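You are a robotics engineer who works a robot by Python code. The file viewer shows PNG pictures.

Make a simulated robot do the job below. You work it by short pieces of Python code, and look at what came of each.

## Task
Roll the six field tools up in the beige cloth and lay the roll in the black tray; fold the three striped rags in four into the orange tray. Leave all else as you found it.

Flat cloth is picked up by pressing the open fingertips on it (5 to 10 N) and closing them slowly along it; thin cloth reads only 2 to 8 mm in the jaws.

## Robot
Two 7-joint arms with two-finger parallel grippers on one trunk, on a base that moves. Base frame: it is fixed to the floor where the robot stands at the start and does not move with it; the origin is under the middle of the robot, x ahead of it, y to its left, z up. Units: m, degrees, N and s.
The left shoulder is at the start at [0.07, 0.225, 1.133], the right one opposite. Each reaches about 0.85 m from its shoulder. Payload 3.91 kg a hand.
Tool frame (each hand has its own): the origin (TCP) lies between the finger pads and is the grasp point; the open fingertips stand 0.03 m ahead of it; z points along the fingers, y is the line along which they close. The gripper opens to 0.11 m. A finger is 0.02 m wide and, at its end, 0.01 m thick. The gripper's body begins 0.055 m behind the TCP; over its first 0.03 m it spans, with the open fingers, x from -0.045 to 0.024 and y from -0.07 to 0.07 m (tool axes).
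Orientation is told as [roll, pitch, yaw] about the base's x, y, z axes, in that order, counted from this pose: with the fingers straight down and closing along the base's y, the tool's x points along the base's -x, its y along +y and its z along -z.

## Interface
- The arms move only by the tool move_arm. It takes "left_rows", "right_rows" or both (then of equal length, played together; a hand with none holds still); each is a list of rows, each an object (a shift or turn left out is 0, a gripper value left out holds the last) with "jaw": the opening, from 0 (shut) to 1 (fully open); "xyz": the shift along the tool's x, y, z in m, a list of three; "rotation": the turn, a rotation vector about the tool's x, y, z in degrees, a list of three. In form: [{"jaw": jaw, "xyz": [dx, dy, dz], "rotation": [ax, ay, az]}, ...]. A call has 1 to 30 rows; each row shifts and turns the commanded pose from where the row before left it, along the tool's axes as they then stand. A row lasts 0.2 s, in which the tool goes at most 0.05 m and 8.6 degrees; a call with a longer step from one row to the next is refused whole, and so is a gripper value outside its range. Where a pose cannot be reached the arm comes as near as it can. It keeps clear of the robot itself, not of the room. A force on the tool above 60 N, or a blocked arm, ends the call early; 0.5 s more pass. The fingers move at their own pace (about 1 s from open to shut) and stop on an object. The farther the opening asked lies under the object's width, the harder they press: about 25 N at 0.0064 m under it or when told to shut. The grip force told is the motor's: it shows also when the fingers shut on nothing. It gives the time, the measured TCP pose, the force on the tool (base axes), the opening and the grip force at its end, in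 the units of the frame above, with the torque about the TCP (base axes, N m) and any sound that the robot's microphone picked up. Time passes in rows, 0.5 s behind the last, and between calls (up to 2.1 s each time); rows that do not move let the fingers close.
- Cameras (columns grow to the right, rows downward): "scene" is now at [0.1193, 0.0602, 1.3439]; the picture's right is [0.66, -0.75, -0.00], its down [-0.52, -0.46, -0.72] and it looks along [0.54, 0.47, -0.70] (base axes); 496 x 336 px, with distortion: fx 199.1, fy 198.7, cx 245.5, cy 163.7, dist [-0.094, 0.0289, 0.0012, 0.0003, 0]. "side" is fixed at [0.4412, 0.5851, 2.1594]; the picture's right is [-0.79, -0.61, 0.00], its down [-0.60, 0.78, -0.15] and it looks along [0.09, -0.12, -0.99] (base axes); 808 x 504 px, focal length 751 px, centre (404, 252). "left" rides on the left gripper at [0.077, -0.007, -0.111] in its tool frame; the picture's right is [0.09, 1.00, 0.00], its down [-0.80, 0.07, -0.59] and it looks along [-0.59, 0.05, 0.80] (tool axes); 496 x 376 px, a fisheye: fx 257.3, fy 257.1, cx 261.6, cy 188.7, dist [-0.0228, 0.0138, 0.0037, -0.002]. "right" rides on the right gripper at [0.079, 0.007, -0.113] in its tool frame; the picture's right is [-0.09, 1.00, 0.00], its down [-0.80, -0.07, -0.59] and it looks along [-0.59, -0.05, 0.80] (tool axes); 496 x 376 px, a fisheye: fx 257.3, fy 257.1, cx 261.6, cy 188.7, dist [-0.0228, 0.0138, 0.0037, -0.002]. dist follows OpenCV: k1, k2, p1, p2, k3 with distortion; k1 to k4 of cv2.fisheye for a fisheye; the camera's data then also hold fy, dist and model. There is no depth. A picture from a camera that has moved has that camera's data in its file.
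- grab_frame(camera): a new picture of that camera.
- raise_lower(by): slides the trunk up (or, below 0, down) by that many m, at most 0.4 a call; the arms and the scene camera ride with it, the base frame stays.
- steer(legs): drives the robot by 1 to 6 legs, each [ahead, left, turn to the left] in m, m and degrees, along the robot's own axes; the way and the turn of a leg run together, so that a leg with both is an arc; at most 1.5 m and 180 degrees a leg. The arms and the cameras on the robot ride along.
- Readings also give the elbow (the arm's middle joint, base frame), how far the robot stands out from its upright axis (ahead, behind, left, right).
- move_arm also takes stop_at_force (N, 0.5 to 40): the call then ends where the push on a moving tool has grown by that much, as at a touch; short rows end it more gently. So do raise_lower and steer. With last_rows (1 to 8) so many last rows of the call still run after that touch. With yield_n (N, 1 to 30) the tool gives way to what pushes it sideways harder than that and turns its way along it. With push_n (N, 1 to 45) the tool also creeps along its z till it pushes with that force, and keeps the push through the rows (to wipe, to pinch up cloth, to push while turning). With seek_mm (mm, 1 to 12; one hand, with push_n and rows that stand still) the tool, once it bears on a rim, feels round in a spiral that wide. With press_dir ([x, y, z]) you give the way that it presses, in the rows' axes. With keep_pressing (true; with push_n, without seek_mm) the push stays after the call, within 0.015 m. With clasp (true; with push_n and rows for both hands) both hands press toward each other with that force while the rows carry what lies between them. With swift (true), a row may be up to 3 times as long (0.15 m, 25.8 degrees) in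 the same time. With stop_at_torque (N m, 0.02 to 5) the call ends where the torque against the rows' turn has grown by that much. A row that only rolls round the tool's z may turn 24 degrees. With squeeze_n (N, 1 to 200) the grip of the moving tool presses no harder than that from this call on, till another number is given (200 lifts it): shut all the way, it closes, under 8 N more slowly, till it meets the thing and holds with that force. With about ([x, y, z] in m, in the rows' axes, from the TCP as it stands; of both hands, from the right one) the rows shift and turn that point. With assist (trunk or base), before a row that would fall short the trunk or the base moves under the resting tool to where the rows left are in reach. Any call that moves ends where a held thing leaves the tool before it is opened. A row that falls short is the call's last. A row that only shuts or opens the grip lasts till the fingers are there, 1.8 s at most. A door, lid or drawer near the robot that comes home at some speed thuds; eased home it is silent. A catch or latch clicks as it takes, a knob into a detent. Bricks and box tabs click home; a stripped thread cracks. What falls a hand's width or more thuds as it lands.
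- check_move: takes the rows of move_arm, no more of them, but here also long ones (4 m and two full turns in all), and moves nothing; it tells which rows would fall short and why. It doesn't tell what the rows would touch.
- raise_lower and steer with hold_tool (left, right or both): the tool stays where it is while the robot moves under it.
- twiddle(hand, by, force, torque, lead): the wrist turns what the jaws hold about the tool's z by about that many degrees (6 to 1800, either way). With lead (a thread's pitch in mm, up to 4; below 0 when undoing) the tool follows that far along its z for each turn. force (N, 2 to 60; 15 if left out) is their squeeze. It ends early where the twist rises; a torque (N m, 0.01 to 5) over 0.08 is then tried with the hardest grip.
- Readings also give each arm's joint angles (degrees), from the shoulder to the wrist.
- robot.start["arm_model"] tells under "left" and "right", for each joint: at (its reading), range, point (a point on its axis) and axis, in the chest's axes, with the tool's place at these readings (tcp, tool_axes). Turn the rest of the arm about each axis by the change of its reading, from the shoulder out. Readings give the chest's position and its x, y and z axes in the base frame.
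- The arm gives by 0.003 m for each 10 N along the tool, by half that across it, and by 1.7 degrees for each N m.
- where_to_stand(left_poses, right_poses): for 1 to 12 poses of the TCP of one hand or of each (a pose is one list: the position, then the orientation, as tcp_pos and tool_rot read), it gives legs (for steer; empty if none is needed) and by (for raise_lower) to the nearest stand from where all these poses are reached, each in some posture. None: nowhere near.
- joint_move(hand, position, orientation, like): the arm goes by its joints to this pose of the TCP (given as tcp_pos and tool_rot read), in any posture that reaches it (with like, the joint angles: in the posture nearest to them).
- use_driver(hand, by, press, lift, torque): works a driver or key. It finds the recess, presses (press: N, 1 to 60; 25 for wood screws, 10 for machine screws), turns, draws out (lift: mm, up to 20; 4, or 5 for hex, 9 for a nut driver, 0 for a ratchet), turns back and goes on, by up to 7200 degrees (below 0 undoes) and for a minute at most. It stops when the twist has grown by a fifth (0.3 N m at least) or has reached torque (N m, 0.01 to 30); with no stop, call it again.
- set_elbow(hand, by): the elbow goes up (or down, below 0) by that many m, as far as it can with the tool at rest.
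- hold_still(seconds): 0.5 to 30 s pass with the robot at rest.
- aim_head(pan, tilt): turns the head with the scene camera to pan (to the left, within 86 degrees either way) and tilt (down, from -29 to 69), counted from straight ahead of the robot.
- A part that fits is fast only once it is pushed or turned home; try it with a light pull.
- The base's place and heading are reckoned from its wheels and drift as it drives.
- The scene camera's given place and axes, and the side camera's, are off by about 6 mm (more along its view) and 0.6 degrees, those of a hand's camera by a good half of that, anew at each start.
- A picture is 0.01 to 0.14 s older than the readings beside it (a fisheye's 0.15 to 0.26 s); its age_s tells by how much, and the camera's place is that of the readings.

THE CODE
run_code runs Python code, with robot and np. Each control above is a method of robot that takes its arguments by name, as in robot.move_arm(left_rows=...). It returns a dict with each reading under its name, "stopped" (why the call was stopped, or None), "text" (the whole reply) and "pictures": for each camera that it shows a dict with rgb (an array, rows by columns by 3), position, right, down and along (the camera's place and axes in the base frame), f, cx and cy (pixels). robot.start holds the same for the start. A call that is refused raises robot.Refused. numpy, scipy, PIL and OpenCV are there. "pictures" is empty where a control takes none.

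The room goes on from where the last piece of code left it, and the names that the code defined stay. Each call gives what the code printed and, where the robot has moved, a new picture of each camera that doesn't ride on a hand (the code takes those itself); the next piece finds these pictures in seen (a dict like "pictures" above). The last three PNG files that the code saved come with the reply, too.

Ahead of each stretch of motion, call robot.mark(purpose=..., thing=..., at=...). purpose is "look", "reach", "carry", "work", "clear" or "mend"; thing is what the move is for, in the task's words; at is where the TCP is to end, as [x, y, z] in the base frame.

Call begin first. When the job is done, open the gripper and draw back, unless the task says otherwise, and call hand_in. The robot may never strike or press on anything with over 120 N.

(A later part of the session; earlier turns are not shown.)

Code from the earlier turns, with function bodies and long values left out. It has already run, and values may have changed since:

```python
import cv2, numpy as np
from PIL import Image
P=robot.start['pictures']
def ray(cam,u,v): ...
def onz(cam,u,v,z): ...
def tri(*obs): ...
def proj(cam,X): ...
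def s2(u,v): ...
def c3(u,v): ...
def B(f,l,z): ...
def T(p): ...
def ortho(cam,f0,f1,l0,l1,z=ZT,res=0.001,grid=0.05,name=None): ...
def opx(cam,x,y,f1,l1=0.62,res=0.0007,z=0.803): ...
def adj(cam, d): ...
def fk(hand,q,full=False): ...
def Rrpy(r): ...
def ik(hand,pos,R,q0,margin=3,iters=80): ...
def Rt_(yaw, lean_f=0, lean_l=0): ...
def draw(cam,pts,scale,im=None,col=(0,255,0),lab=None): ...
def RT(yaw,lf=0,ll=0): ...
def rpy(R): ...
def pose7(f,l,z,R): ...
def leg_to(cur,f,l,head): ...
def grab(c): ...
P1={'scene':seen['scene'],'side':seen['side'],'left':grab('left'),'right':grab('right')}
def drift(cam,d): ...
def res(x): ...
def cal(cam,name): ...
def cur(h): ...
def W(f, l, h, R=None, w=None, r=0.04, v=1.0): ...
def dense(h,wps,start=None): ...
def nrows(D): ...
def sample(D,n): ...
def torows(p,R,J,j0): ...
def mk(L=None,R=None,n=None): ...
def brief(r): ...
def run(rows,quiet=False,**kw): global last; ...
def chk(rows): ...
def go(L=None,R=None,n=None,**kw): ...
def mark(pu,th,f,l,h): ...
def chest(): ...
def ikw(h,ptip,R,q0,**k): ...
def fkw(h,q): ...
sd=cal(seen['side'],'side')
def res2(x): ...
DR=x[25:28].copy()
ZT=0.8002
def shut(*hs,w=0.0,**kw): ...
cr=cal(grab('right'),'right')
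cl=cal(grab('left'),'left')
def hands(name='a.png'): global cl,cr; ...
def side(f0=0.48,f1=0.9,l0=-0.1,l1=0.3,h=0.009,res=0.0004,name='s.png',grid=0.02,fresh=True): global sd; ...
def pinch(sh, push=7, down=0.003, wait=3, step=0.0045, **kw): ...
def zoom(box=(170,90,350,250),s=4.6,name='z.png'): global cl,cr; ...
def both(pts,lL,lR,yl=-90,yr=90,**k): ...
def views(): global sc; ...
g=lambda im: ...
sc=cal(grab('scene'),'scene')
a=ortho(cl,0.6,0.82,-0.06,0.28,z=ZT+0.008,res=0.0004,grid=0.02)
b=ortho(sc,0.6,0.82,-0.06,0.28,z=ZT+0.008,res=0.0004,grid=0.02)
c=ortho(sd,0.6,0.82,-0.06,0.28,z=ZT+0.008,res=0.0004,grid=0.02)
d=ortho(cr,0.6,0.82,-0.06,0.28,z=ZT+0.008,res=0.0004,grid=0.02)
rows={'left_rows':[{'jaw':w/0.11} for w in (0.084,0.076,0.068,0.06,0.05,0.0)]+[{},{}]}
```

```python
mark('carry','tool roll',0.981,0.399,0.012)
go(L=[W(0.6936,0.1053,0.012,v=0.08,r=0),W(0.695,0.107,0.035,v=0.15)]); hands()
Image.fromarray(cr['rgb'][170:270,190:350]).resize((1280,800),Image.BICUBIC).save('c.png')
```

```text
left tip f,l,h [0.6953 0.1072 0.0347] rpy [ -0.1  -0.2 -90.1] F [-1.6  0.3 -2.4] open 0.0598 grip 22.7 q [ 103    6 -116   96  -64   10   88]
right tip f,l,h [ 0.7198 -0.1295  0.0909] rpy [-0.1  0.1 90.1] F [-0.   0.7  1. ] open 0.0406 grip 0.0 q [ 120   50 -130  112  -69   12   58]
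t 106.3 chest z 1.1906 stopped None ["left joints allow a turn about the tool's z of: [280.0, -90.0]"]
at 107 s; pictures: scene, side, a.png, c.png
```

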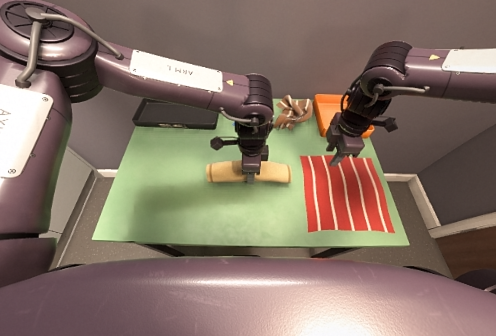

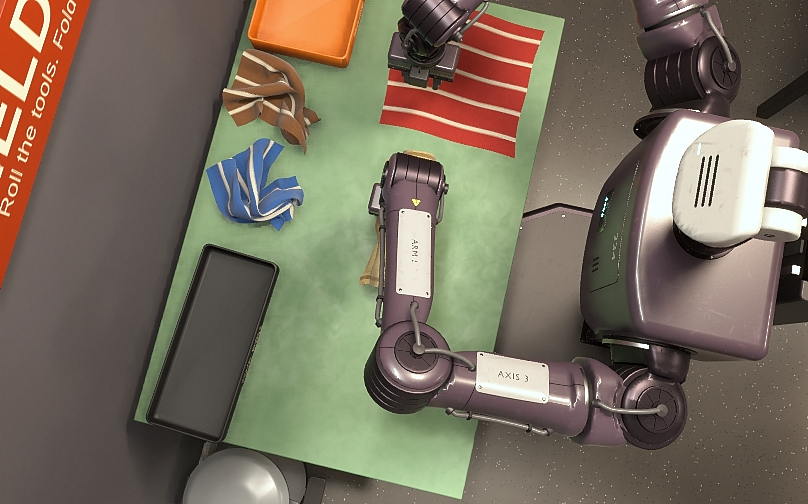

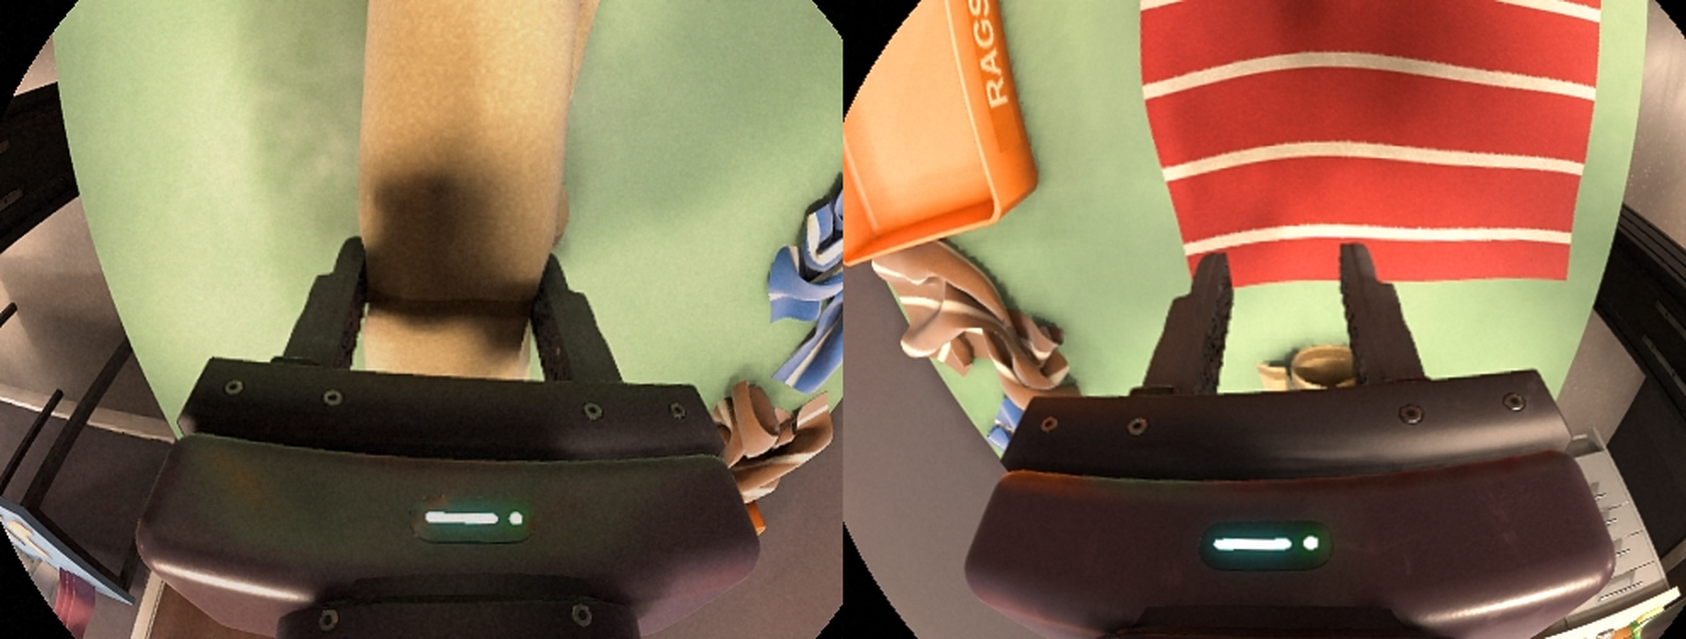

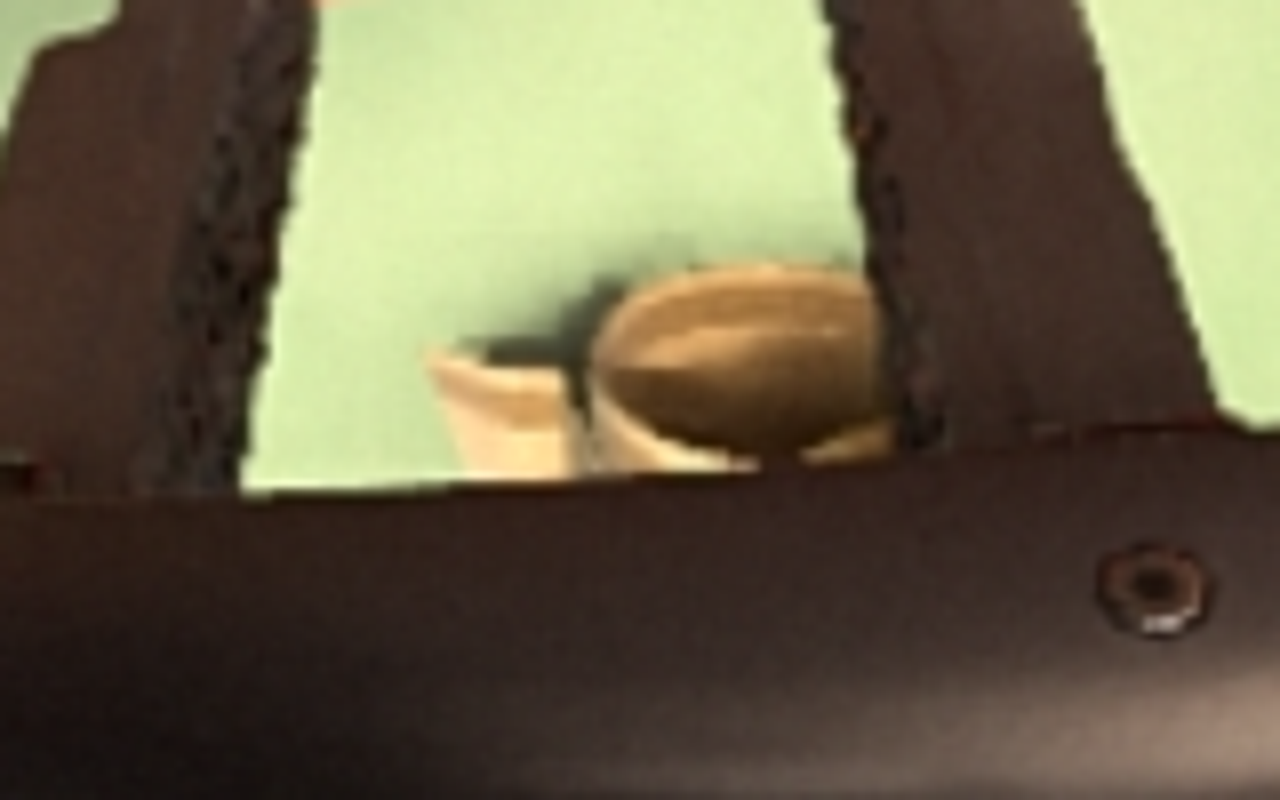

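```python
wp1=[W(0.70,0.115,0.075,RT(-95),r=0.03,v=0.5),W(0.74,0.25,0.085,RT(-180),v=0.9)]
wp2=[W(0.86,0.399,0.09,RT(-273,18),r=0.05),W(0.995,0.399,0.075,RT(-273,25),r=0.02),W(0.972,0.399,0.02)]
chk(mk(L=wp1))
rows=mk(L=wp1+wp2); n=len(rows['left_rows'])
# long rows for the test only
D=dense('left',wp1+wp2); chk({'left_rows':torows(*sample(D,28),0.0)});
```

```text
16 rows: every row is in reach
28 rows: every row is in reach
at 107 s; pictures: scene, side
```

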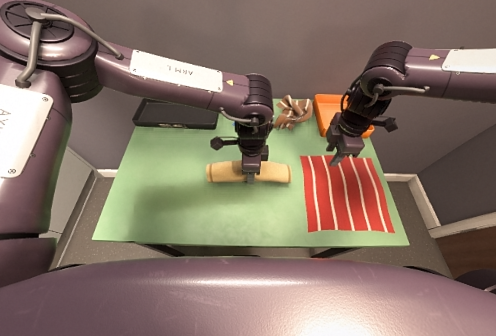

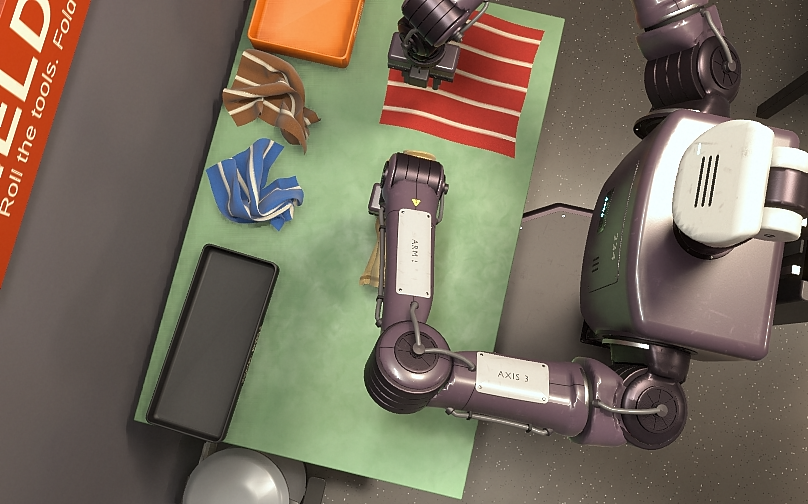

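```python
go(L=wp1); hands()
sc=cal(grab('scene'),'scene'); Image.fromarray(sc['rgb'][110:220,140:270]).resize((1170,990),Image.BICUBIC).save('c.png')
sd=cal(grab('side'),'side'); Image.fromarray(sd['rgb'][200:380,260:500]).resize((1200,900),Image.BICUBIC).save('s.png')
```

```text
left tip f,l,h [0.7393 0.2498 0.0854] rpy [ -0.4   0.2 180. ] F [-0.3  0.3 -0.8] open 0.0589 grip 19.9 q [ 116   26 -126  103  -62   17  -17]
right tip f,l,h [ 0.7198 -0.1293  0.0908] rpy [-0.1  0.1 90.1] F [ 0.3  1.  -0.7] open 0.0406 grip 0.1 q [ 120   50 -130  112  -69   12   58]
t 110.3 chest z 1.1912 stopped None ["left joints allow a turn about the tool's z of: [160.0, -190.0]"]
at 111 s; pictures: scene, side, a.png, c.png, s.png
```

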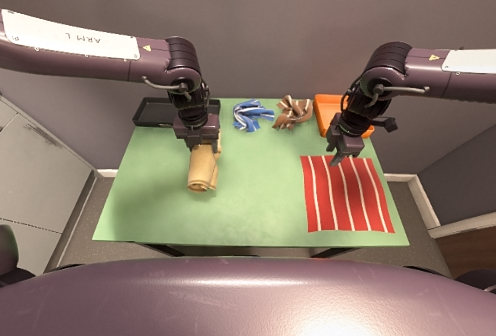

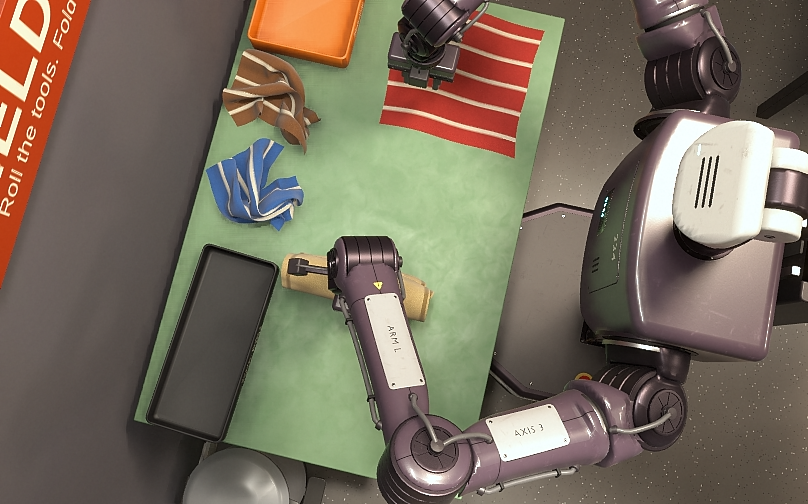

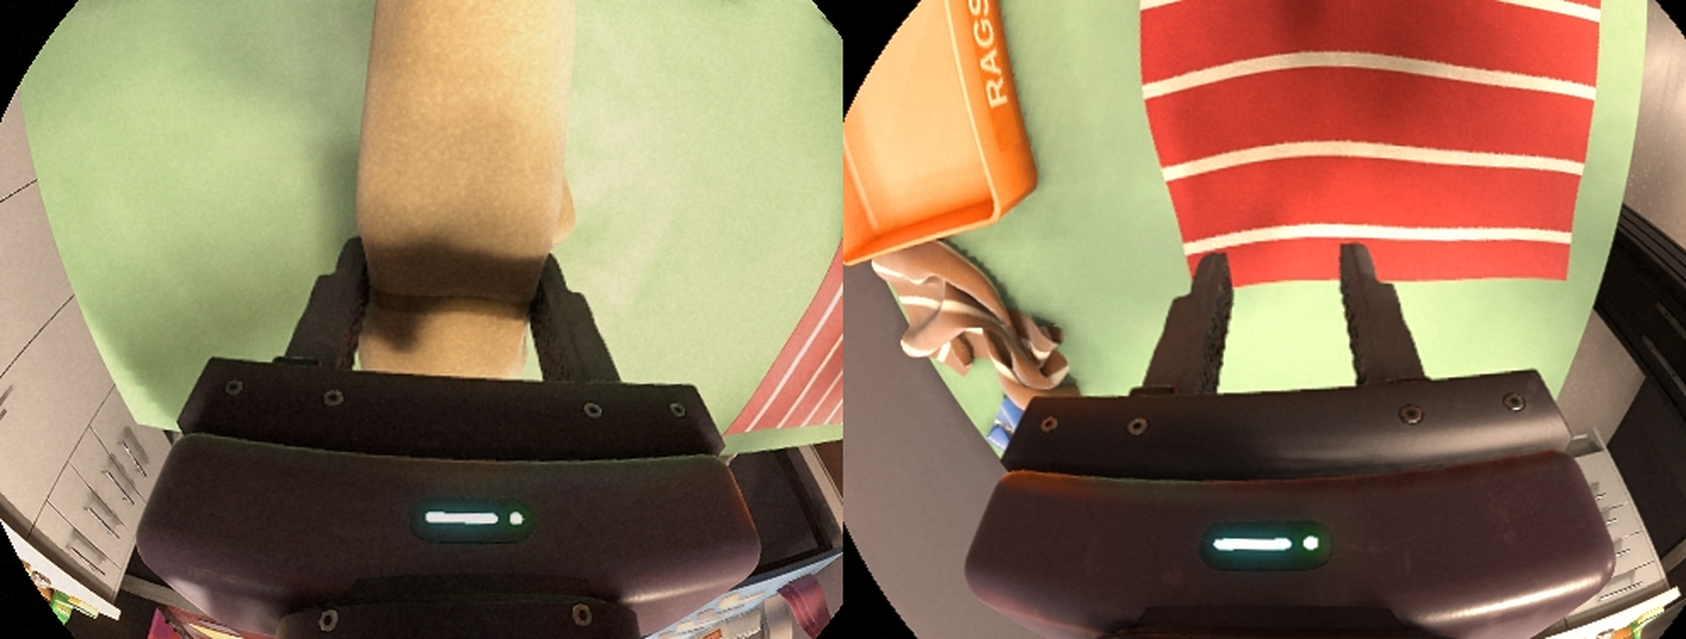

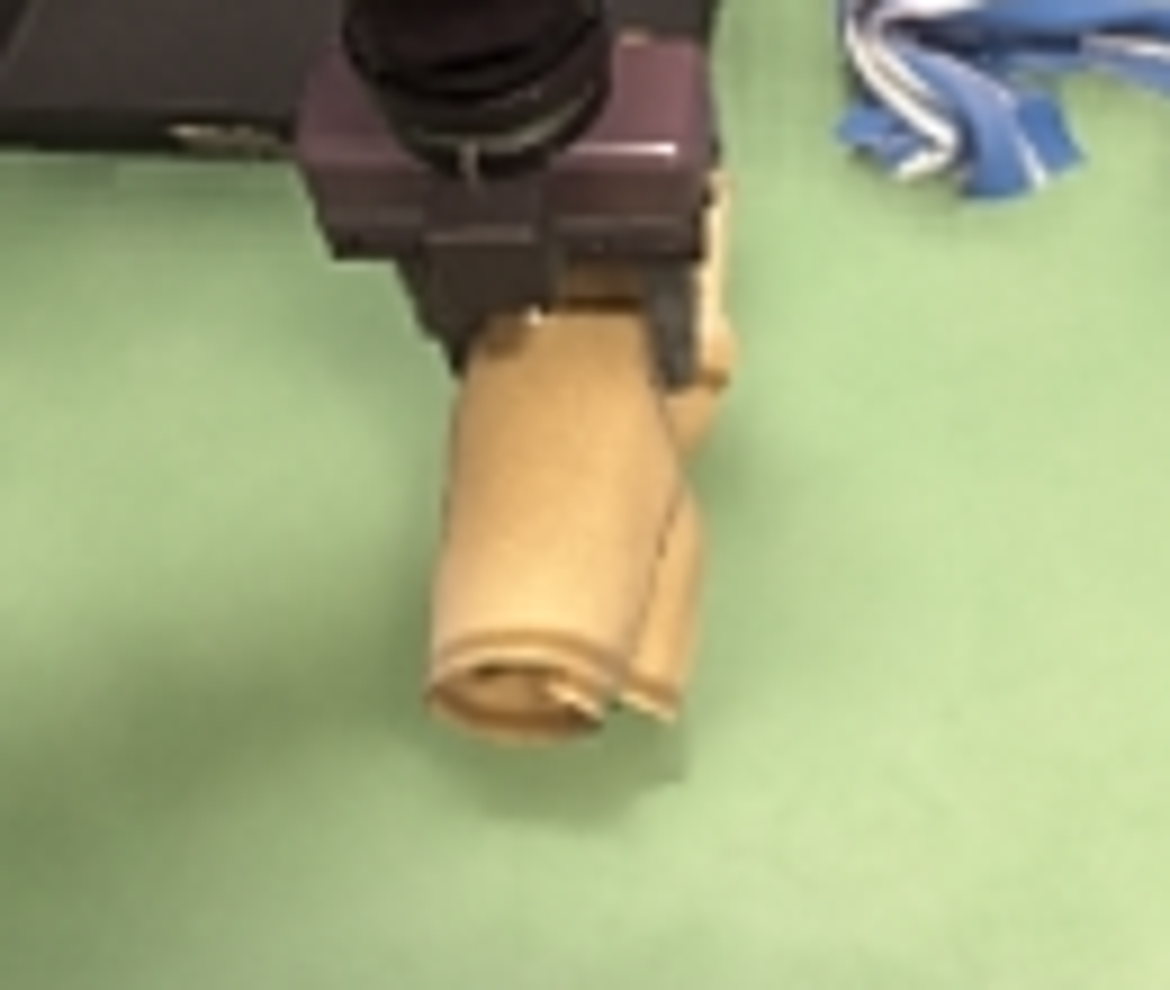

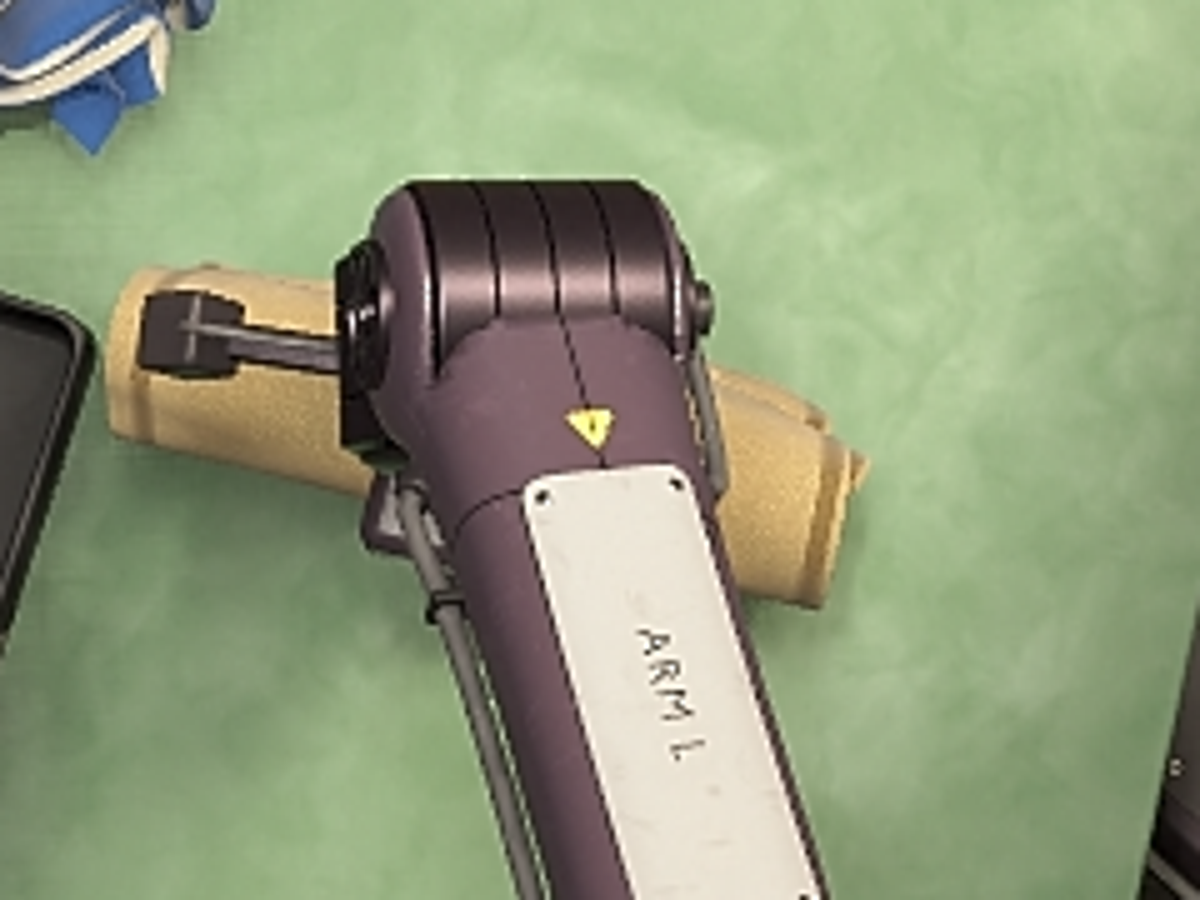

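```python
rows=mk(L=[W(0.85,0.385,0.10,RT(-265,14),r=0.06,v=0.9),W(0.985,0.399,0.10,RT(-273,25),r=0.025,v=0.7),W(0.997,0.399,0.07,v=0.4)])
chk(rows); run(rows); hands()
sc=cal(grab('scene'),'scene'); Image.fromarray(sc['rgb'][70:160,110:250]).resize((1260,810),Image.BICUBIC).save('c.png')
side(0.85,1.12,0.2,0.62,h=0.05);
```

```text
19 rows: every row is in reach
left tip f,l,h [0.9967 0.3985 0.0694] rpy [-25.   -1.3  87.2] F [-1.1  2.  -2. ] open 0.0586 grip 24.6 q [ 101   26 -129   57  -44   11 -144]
right tip f,l,h [ 0.7199 -0.1288  0.091 ] rpy [-0.1  0.1 90.1] F [-1.   1.2 -0.3] open 0.0406 grip 0.0 q [ 120   50 -130  112  -69   12   58]
t 115.4 chest z 1.1906 stopped None ["left joints allow a turn about the tool's z of: [40.0, -360.0]"]
at 116 s; pictures: scene, side, a.png, c.png, s.png
```

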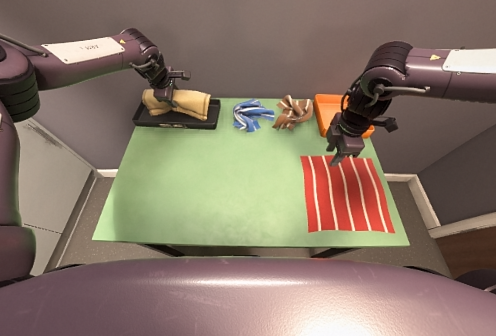

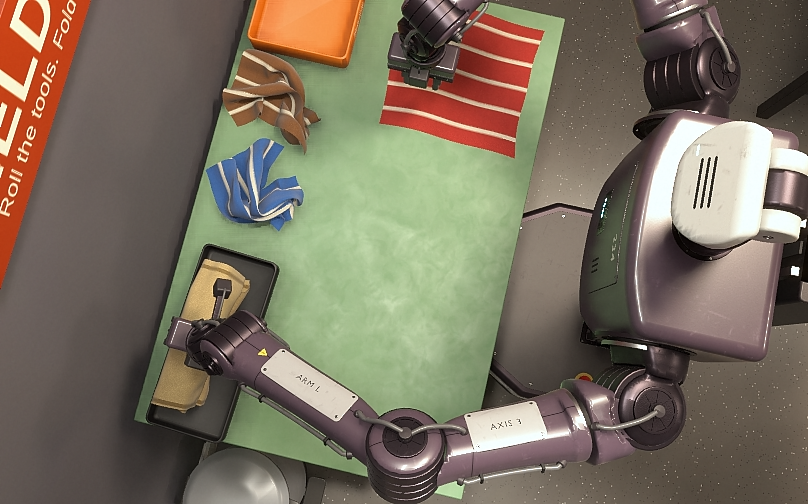

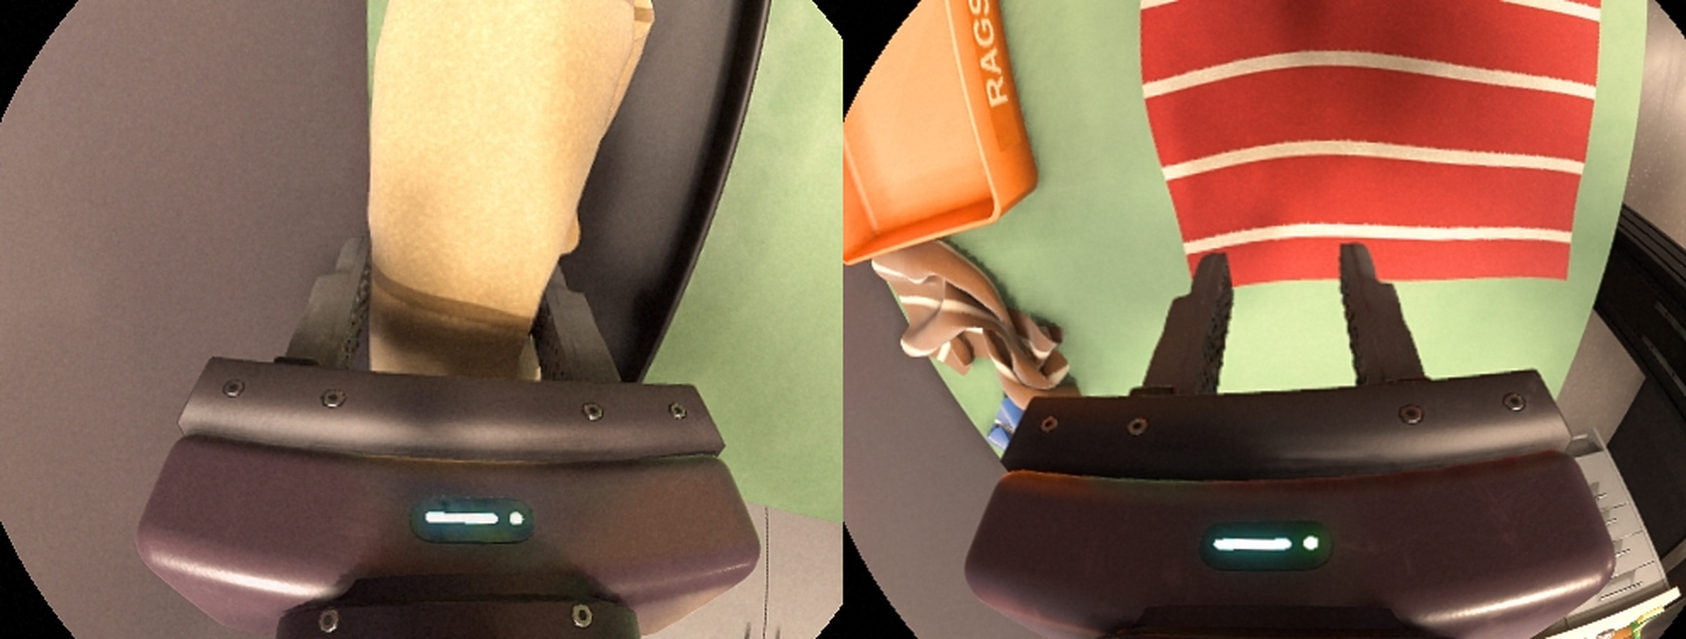

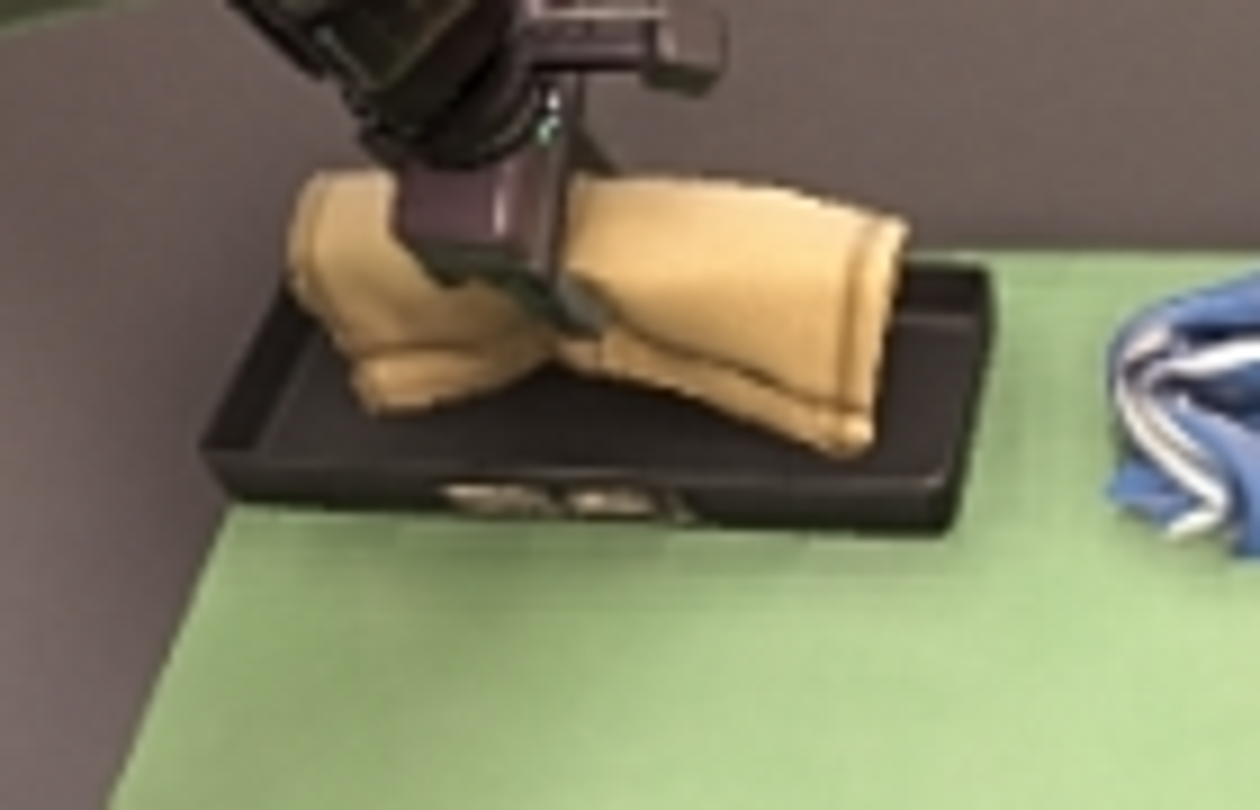

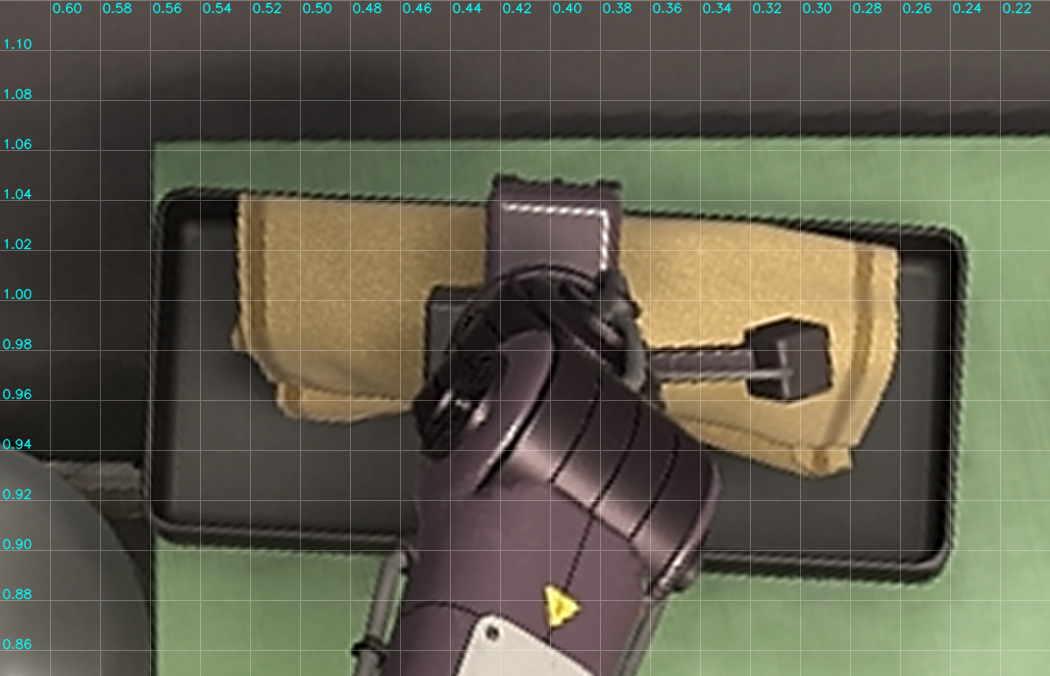

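```python
def so(x,y,f1,l1,h,res=0.0004,cam=None): return ((cam or sd),*proj(cam or sd,B(f1-y*res,l1-x*res,ZT+h))[0])
def sz(x,y,x0,y0,s,cam=None): return ((cam or sc),x0+(x+.5)/s-.5,y0+(y+.5)/s-.5)
for n,a,b in [('right corner',(850,466),(872,440)),('right stripe end',(822,474),(835,452)),('left stripe end',(293,416),(378,412)),('right top',(898,252),(906,228))]:
    p,e=tri(so(*a,1.12,0.62,0.05),sz(*b,110,70,9)); print(n,T(p)-[0,0,ZT],np.round(e,4))
```

```text
right corner [0.9414 0.2784 0.0148] [0.0004 0.0004]
right stripe end [0.9374 0.292  0.0129] [0.0029 0.0029]
left stripe end [0.9634 0.5077 0.0086] [0.0003 0.0003]
right top [1.0126 0.2635 0.0708] [0.0014 0.0014]
at 116 s; pictures: none, as the robot has not moved
```

```python
rows=mk(L=[W(0.990,0.398,0.058,v=0.2,r=0.01),W(0.974,0.398,0.042,RT(-273,22),v=0.2,r=0.01),W(0.9685,0.398,0.0155,RT(-273,13),v=0.25)])
chk(rows); run(rows); hands()
sc=cal(grab('scene'),'scene'); Image.fromarray(sc['rgb'][70:160,110:250]).resize((1260,810),Image.BICUBIC).save('c.png')
side(0.85,1.12,0.2,0.62,h=0.02);
```

```text
10 rows: every row is in reach
left tip f,l,h [0.9688 0.3965 0.0173] rpy [-12.8  -0.3  87.1] F [-2.  -1.3  1.6] open 0.0586 grip 24.6 q [  94   18 -133   42  -50   25 -147]
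right tip f,l,h [ 0.7194 -0.1291  0.091 ] rpy [-0.1  0.1 90.1] F [-1.6  1.2  0. ] open 0.0406 grip 0.0 q [ 120   50 -130  112  -69   12   58]
t 118.3 chest z 1.1907 stopped None ["left joints allow a turn about the tool's z of: [30.0, -360.0]"]
at 118 s; pictures: scene, side, a.png, c.png, s.png
```

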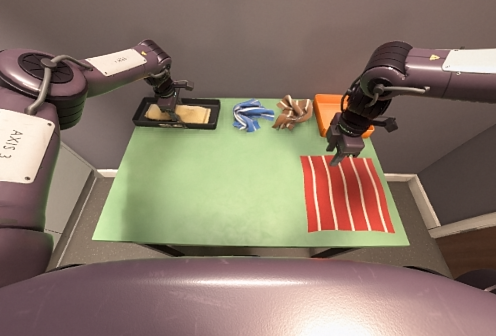

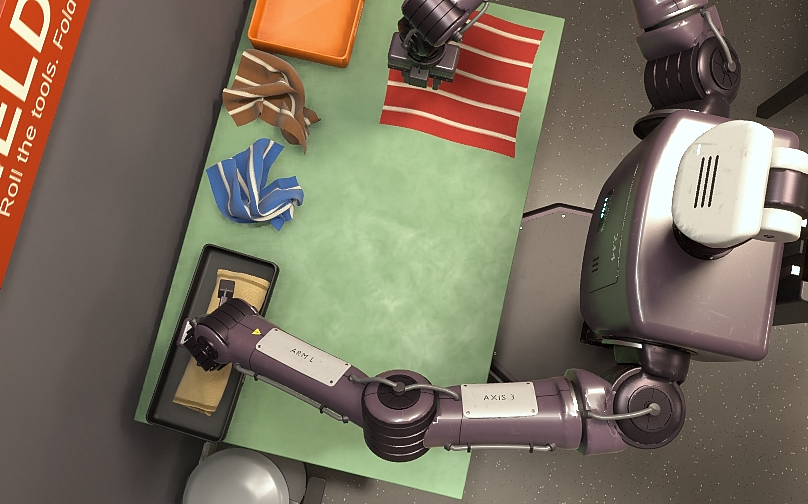

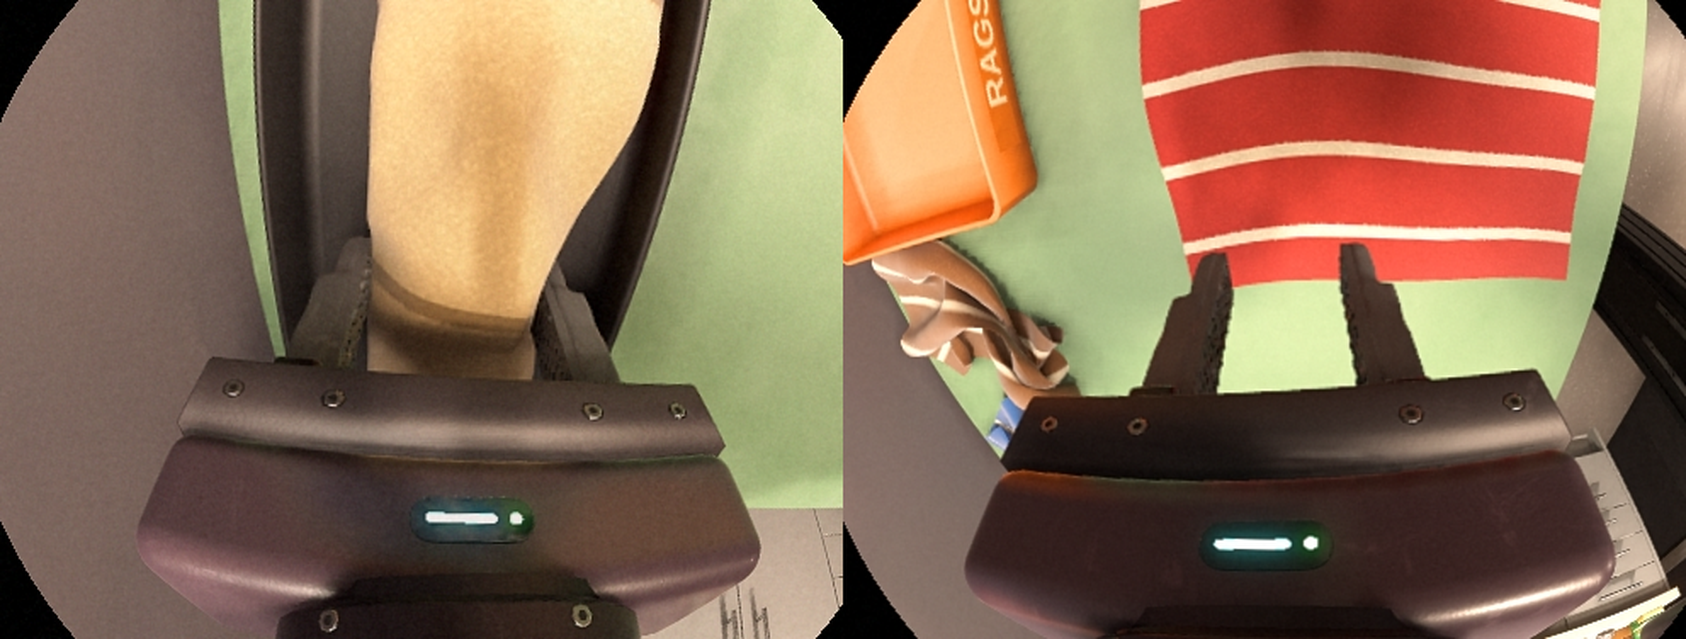

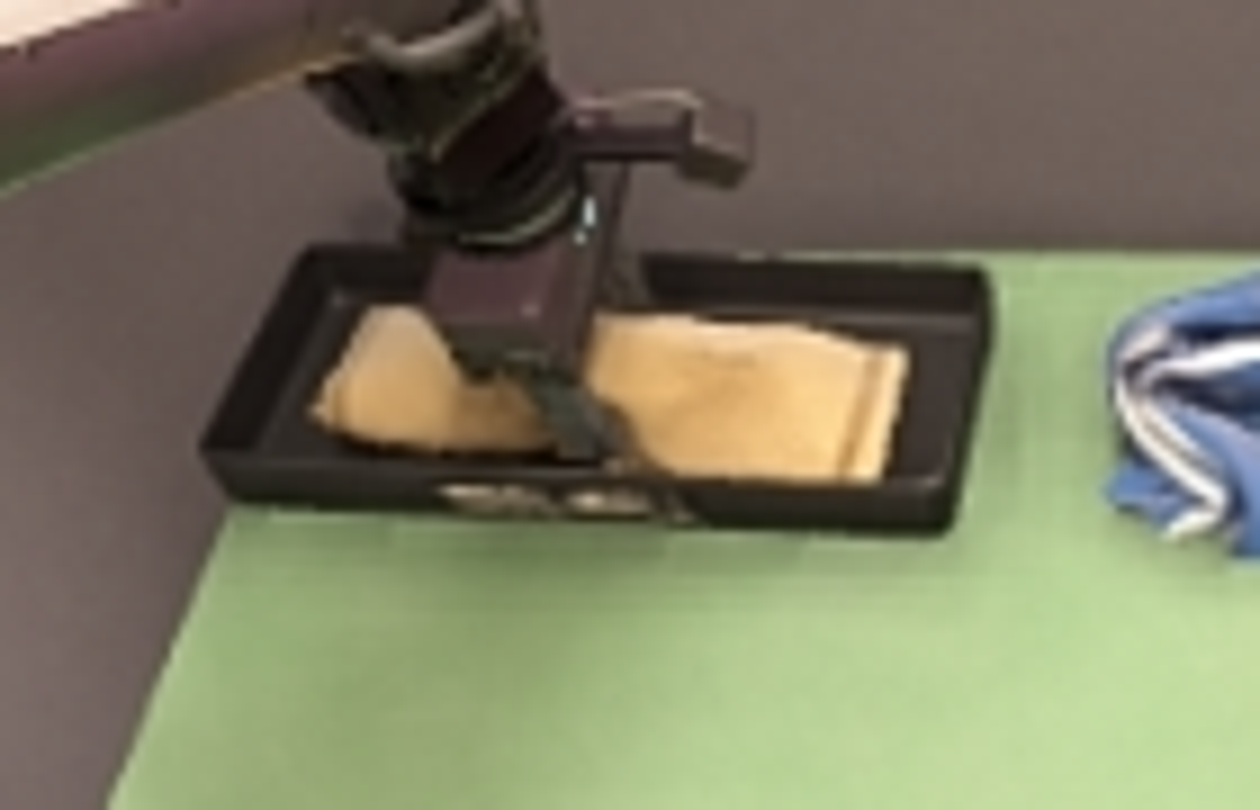

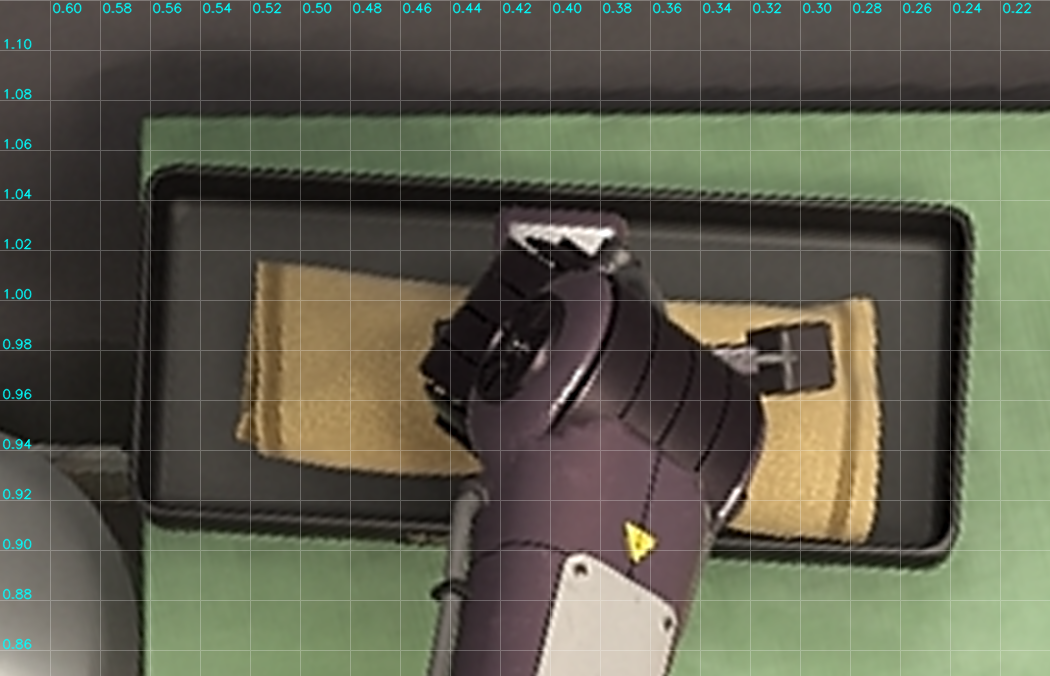

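```python
mark('clear','tool roll',0.72,0.2,0.12)
go(L=[W(0.9688,0.3965,0.0148,v=0.3)],quiet=True)
run({'left_rows':[{'jaw':0.066/0.11},{'jaw':0.074/0.11}]})
rows=mk(L=[W(0.958,0.397,0.075,r=0.02,v=0.5),W(0.86,0.33,0.12,RT(-200,5),0.06,r=0.05),W(0.72,0.2,0.12,RT(-90),0.034)])
chk(rows); run(rows)
sc=cal(grab('scene'),'scene'); Image.fromarray(sc['rgb'][70:160,110:250]).resize((1260,810),Image.BICUBIC).save('c.png')
side(0.85,1.12,0.2,0.62,h=0.02);
C0=cal(P['scene'],'scene'); C0=drift(C0,DR)
print('right leg foot',T(onz(C0,*c3(950,880)[1:],0)),'left leg foot',T(onz(C0,*c3(568,755)[1:],0)))
```

```text
left tip f,l,h [0.9699 0.398  0.0152] rpy [-13.   -0.3  87.3] F [0.1 0.  4.5] open 0.0736 grip 0.1 q [  94   18 -132   42  -49   25 -147]
right tip f,l,h [ 0.7197 -0.1292  0.091 ] rpy [-0.1  0.1 90.1] F [-1.3  0.8 -0.2] open 0.0406 grip 0.0 q [ 120   50 -130  112  -69   12   58]
t 120.7 chest z 1.1907 stopped None ["left joints allow a turn about the tool's z of: [30.0, -360.0]"]
27 rows: every row is in reach
left tip f,l,h [0.719  0.2003 0.117 ] rpy [  0.    0.3 -90.2] F [-1.   0.7  0.1] open 0.0342 grip 0.0 q [ 113   23 -114  104  -71   17   78]
right tip f,l,h [ 0.7197 -0.1294  0.0909] rpy [-0.1  0.1 90.1] F [-0.1  1.  -0.6] open 0.0406 grip 0.0 q [ 120   50 -130  112  -69   12   58]
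t 127.1 chest z 1.1903 stopped None ["left joints allow a turn about the tool's z of: [260.0, -90.0]"]
right leg foot [ 0.5202 -0.3218  0.    ] left leg foot [0.5194 0.5182 0.    ]
at 127 s; pictures: scene, side, c.png, s.png
```

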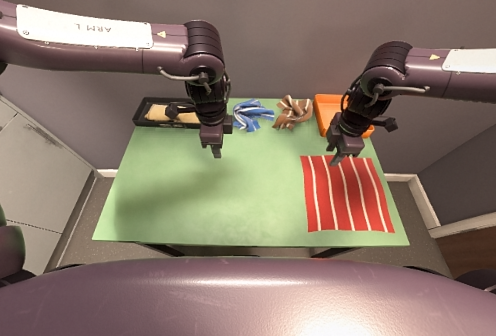

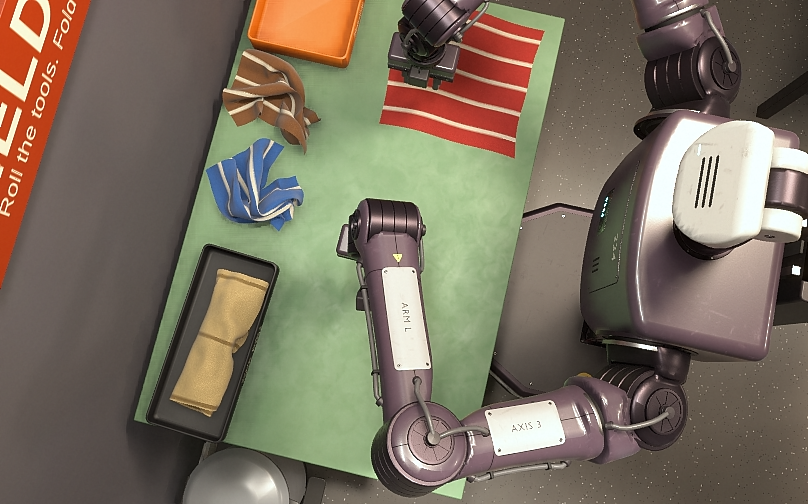

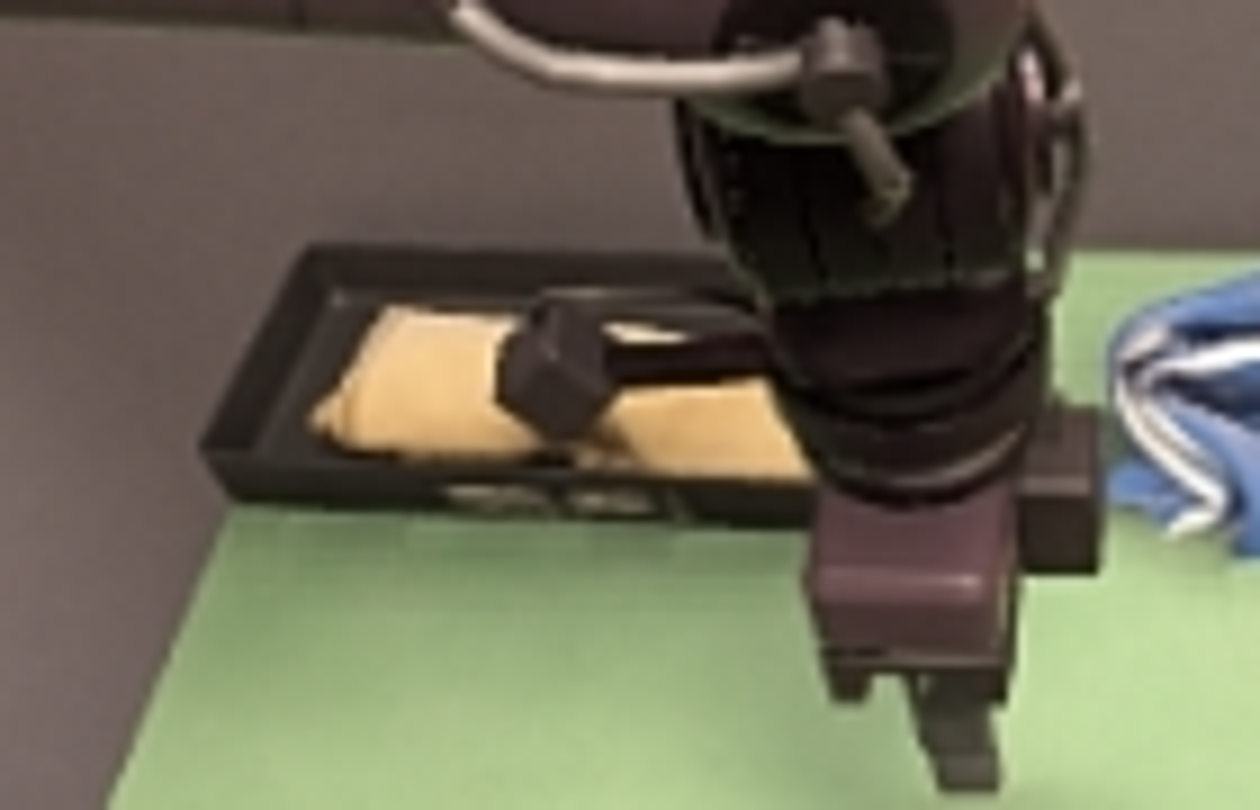

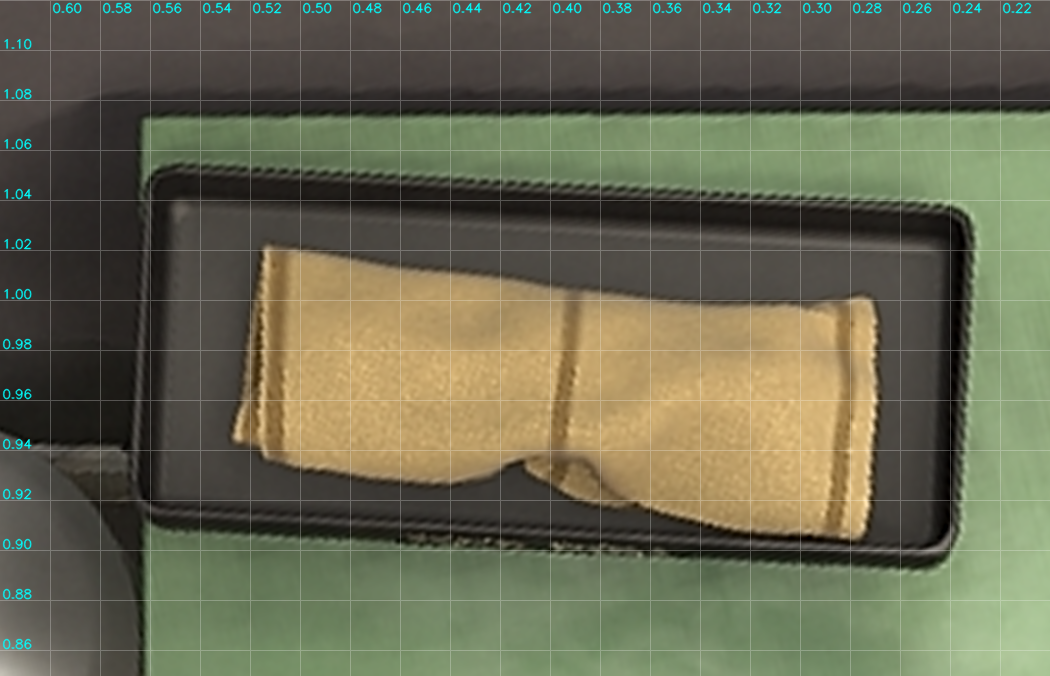

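```python
sc1=cal(P1['scene'],'scene'); sd=cal(P1['side'],'side')
ims=[np.vstack([ortho(sc1,0.84,1.12,-0.42,-0.12,z=ZT+h,res=0.0006,grid=0.02),ortho(sd,0.84,1.12,-0.42,-0.12,z=ZT+h,res=0.0006,grid=0.02)]) for h in (0.0,0.045,0.055)]
Image.fromarray(np.hstack(ims)).save('a.png')
sd=cal(grab('side'),'side'); sc=cal(grab('scene'),'scene')
a=ortho(sd,0.86,1.12,-0.2,0.22,z=ZT+0.005,res=0.0003,grid=0.02,name='b.png')
cr=cal(grab('right'),'right'); Image.fromarray(cr['rgb'][110:290,0:160]).resize((960,1080),Image.BICUBIC).save('c.png')
```

```text
at 127 s; pictures: a.png, b.png, c.png
```

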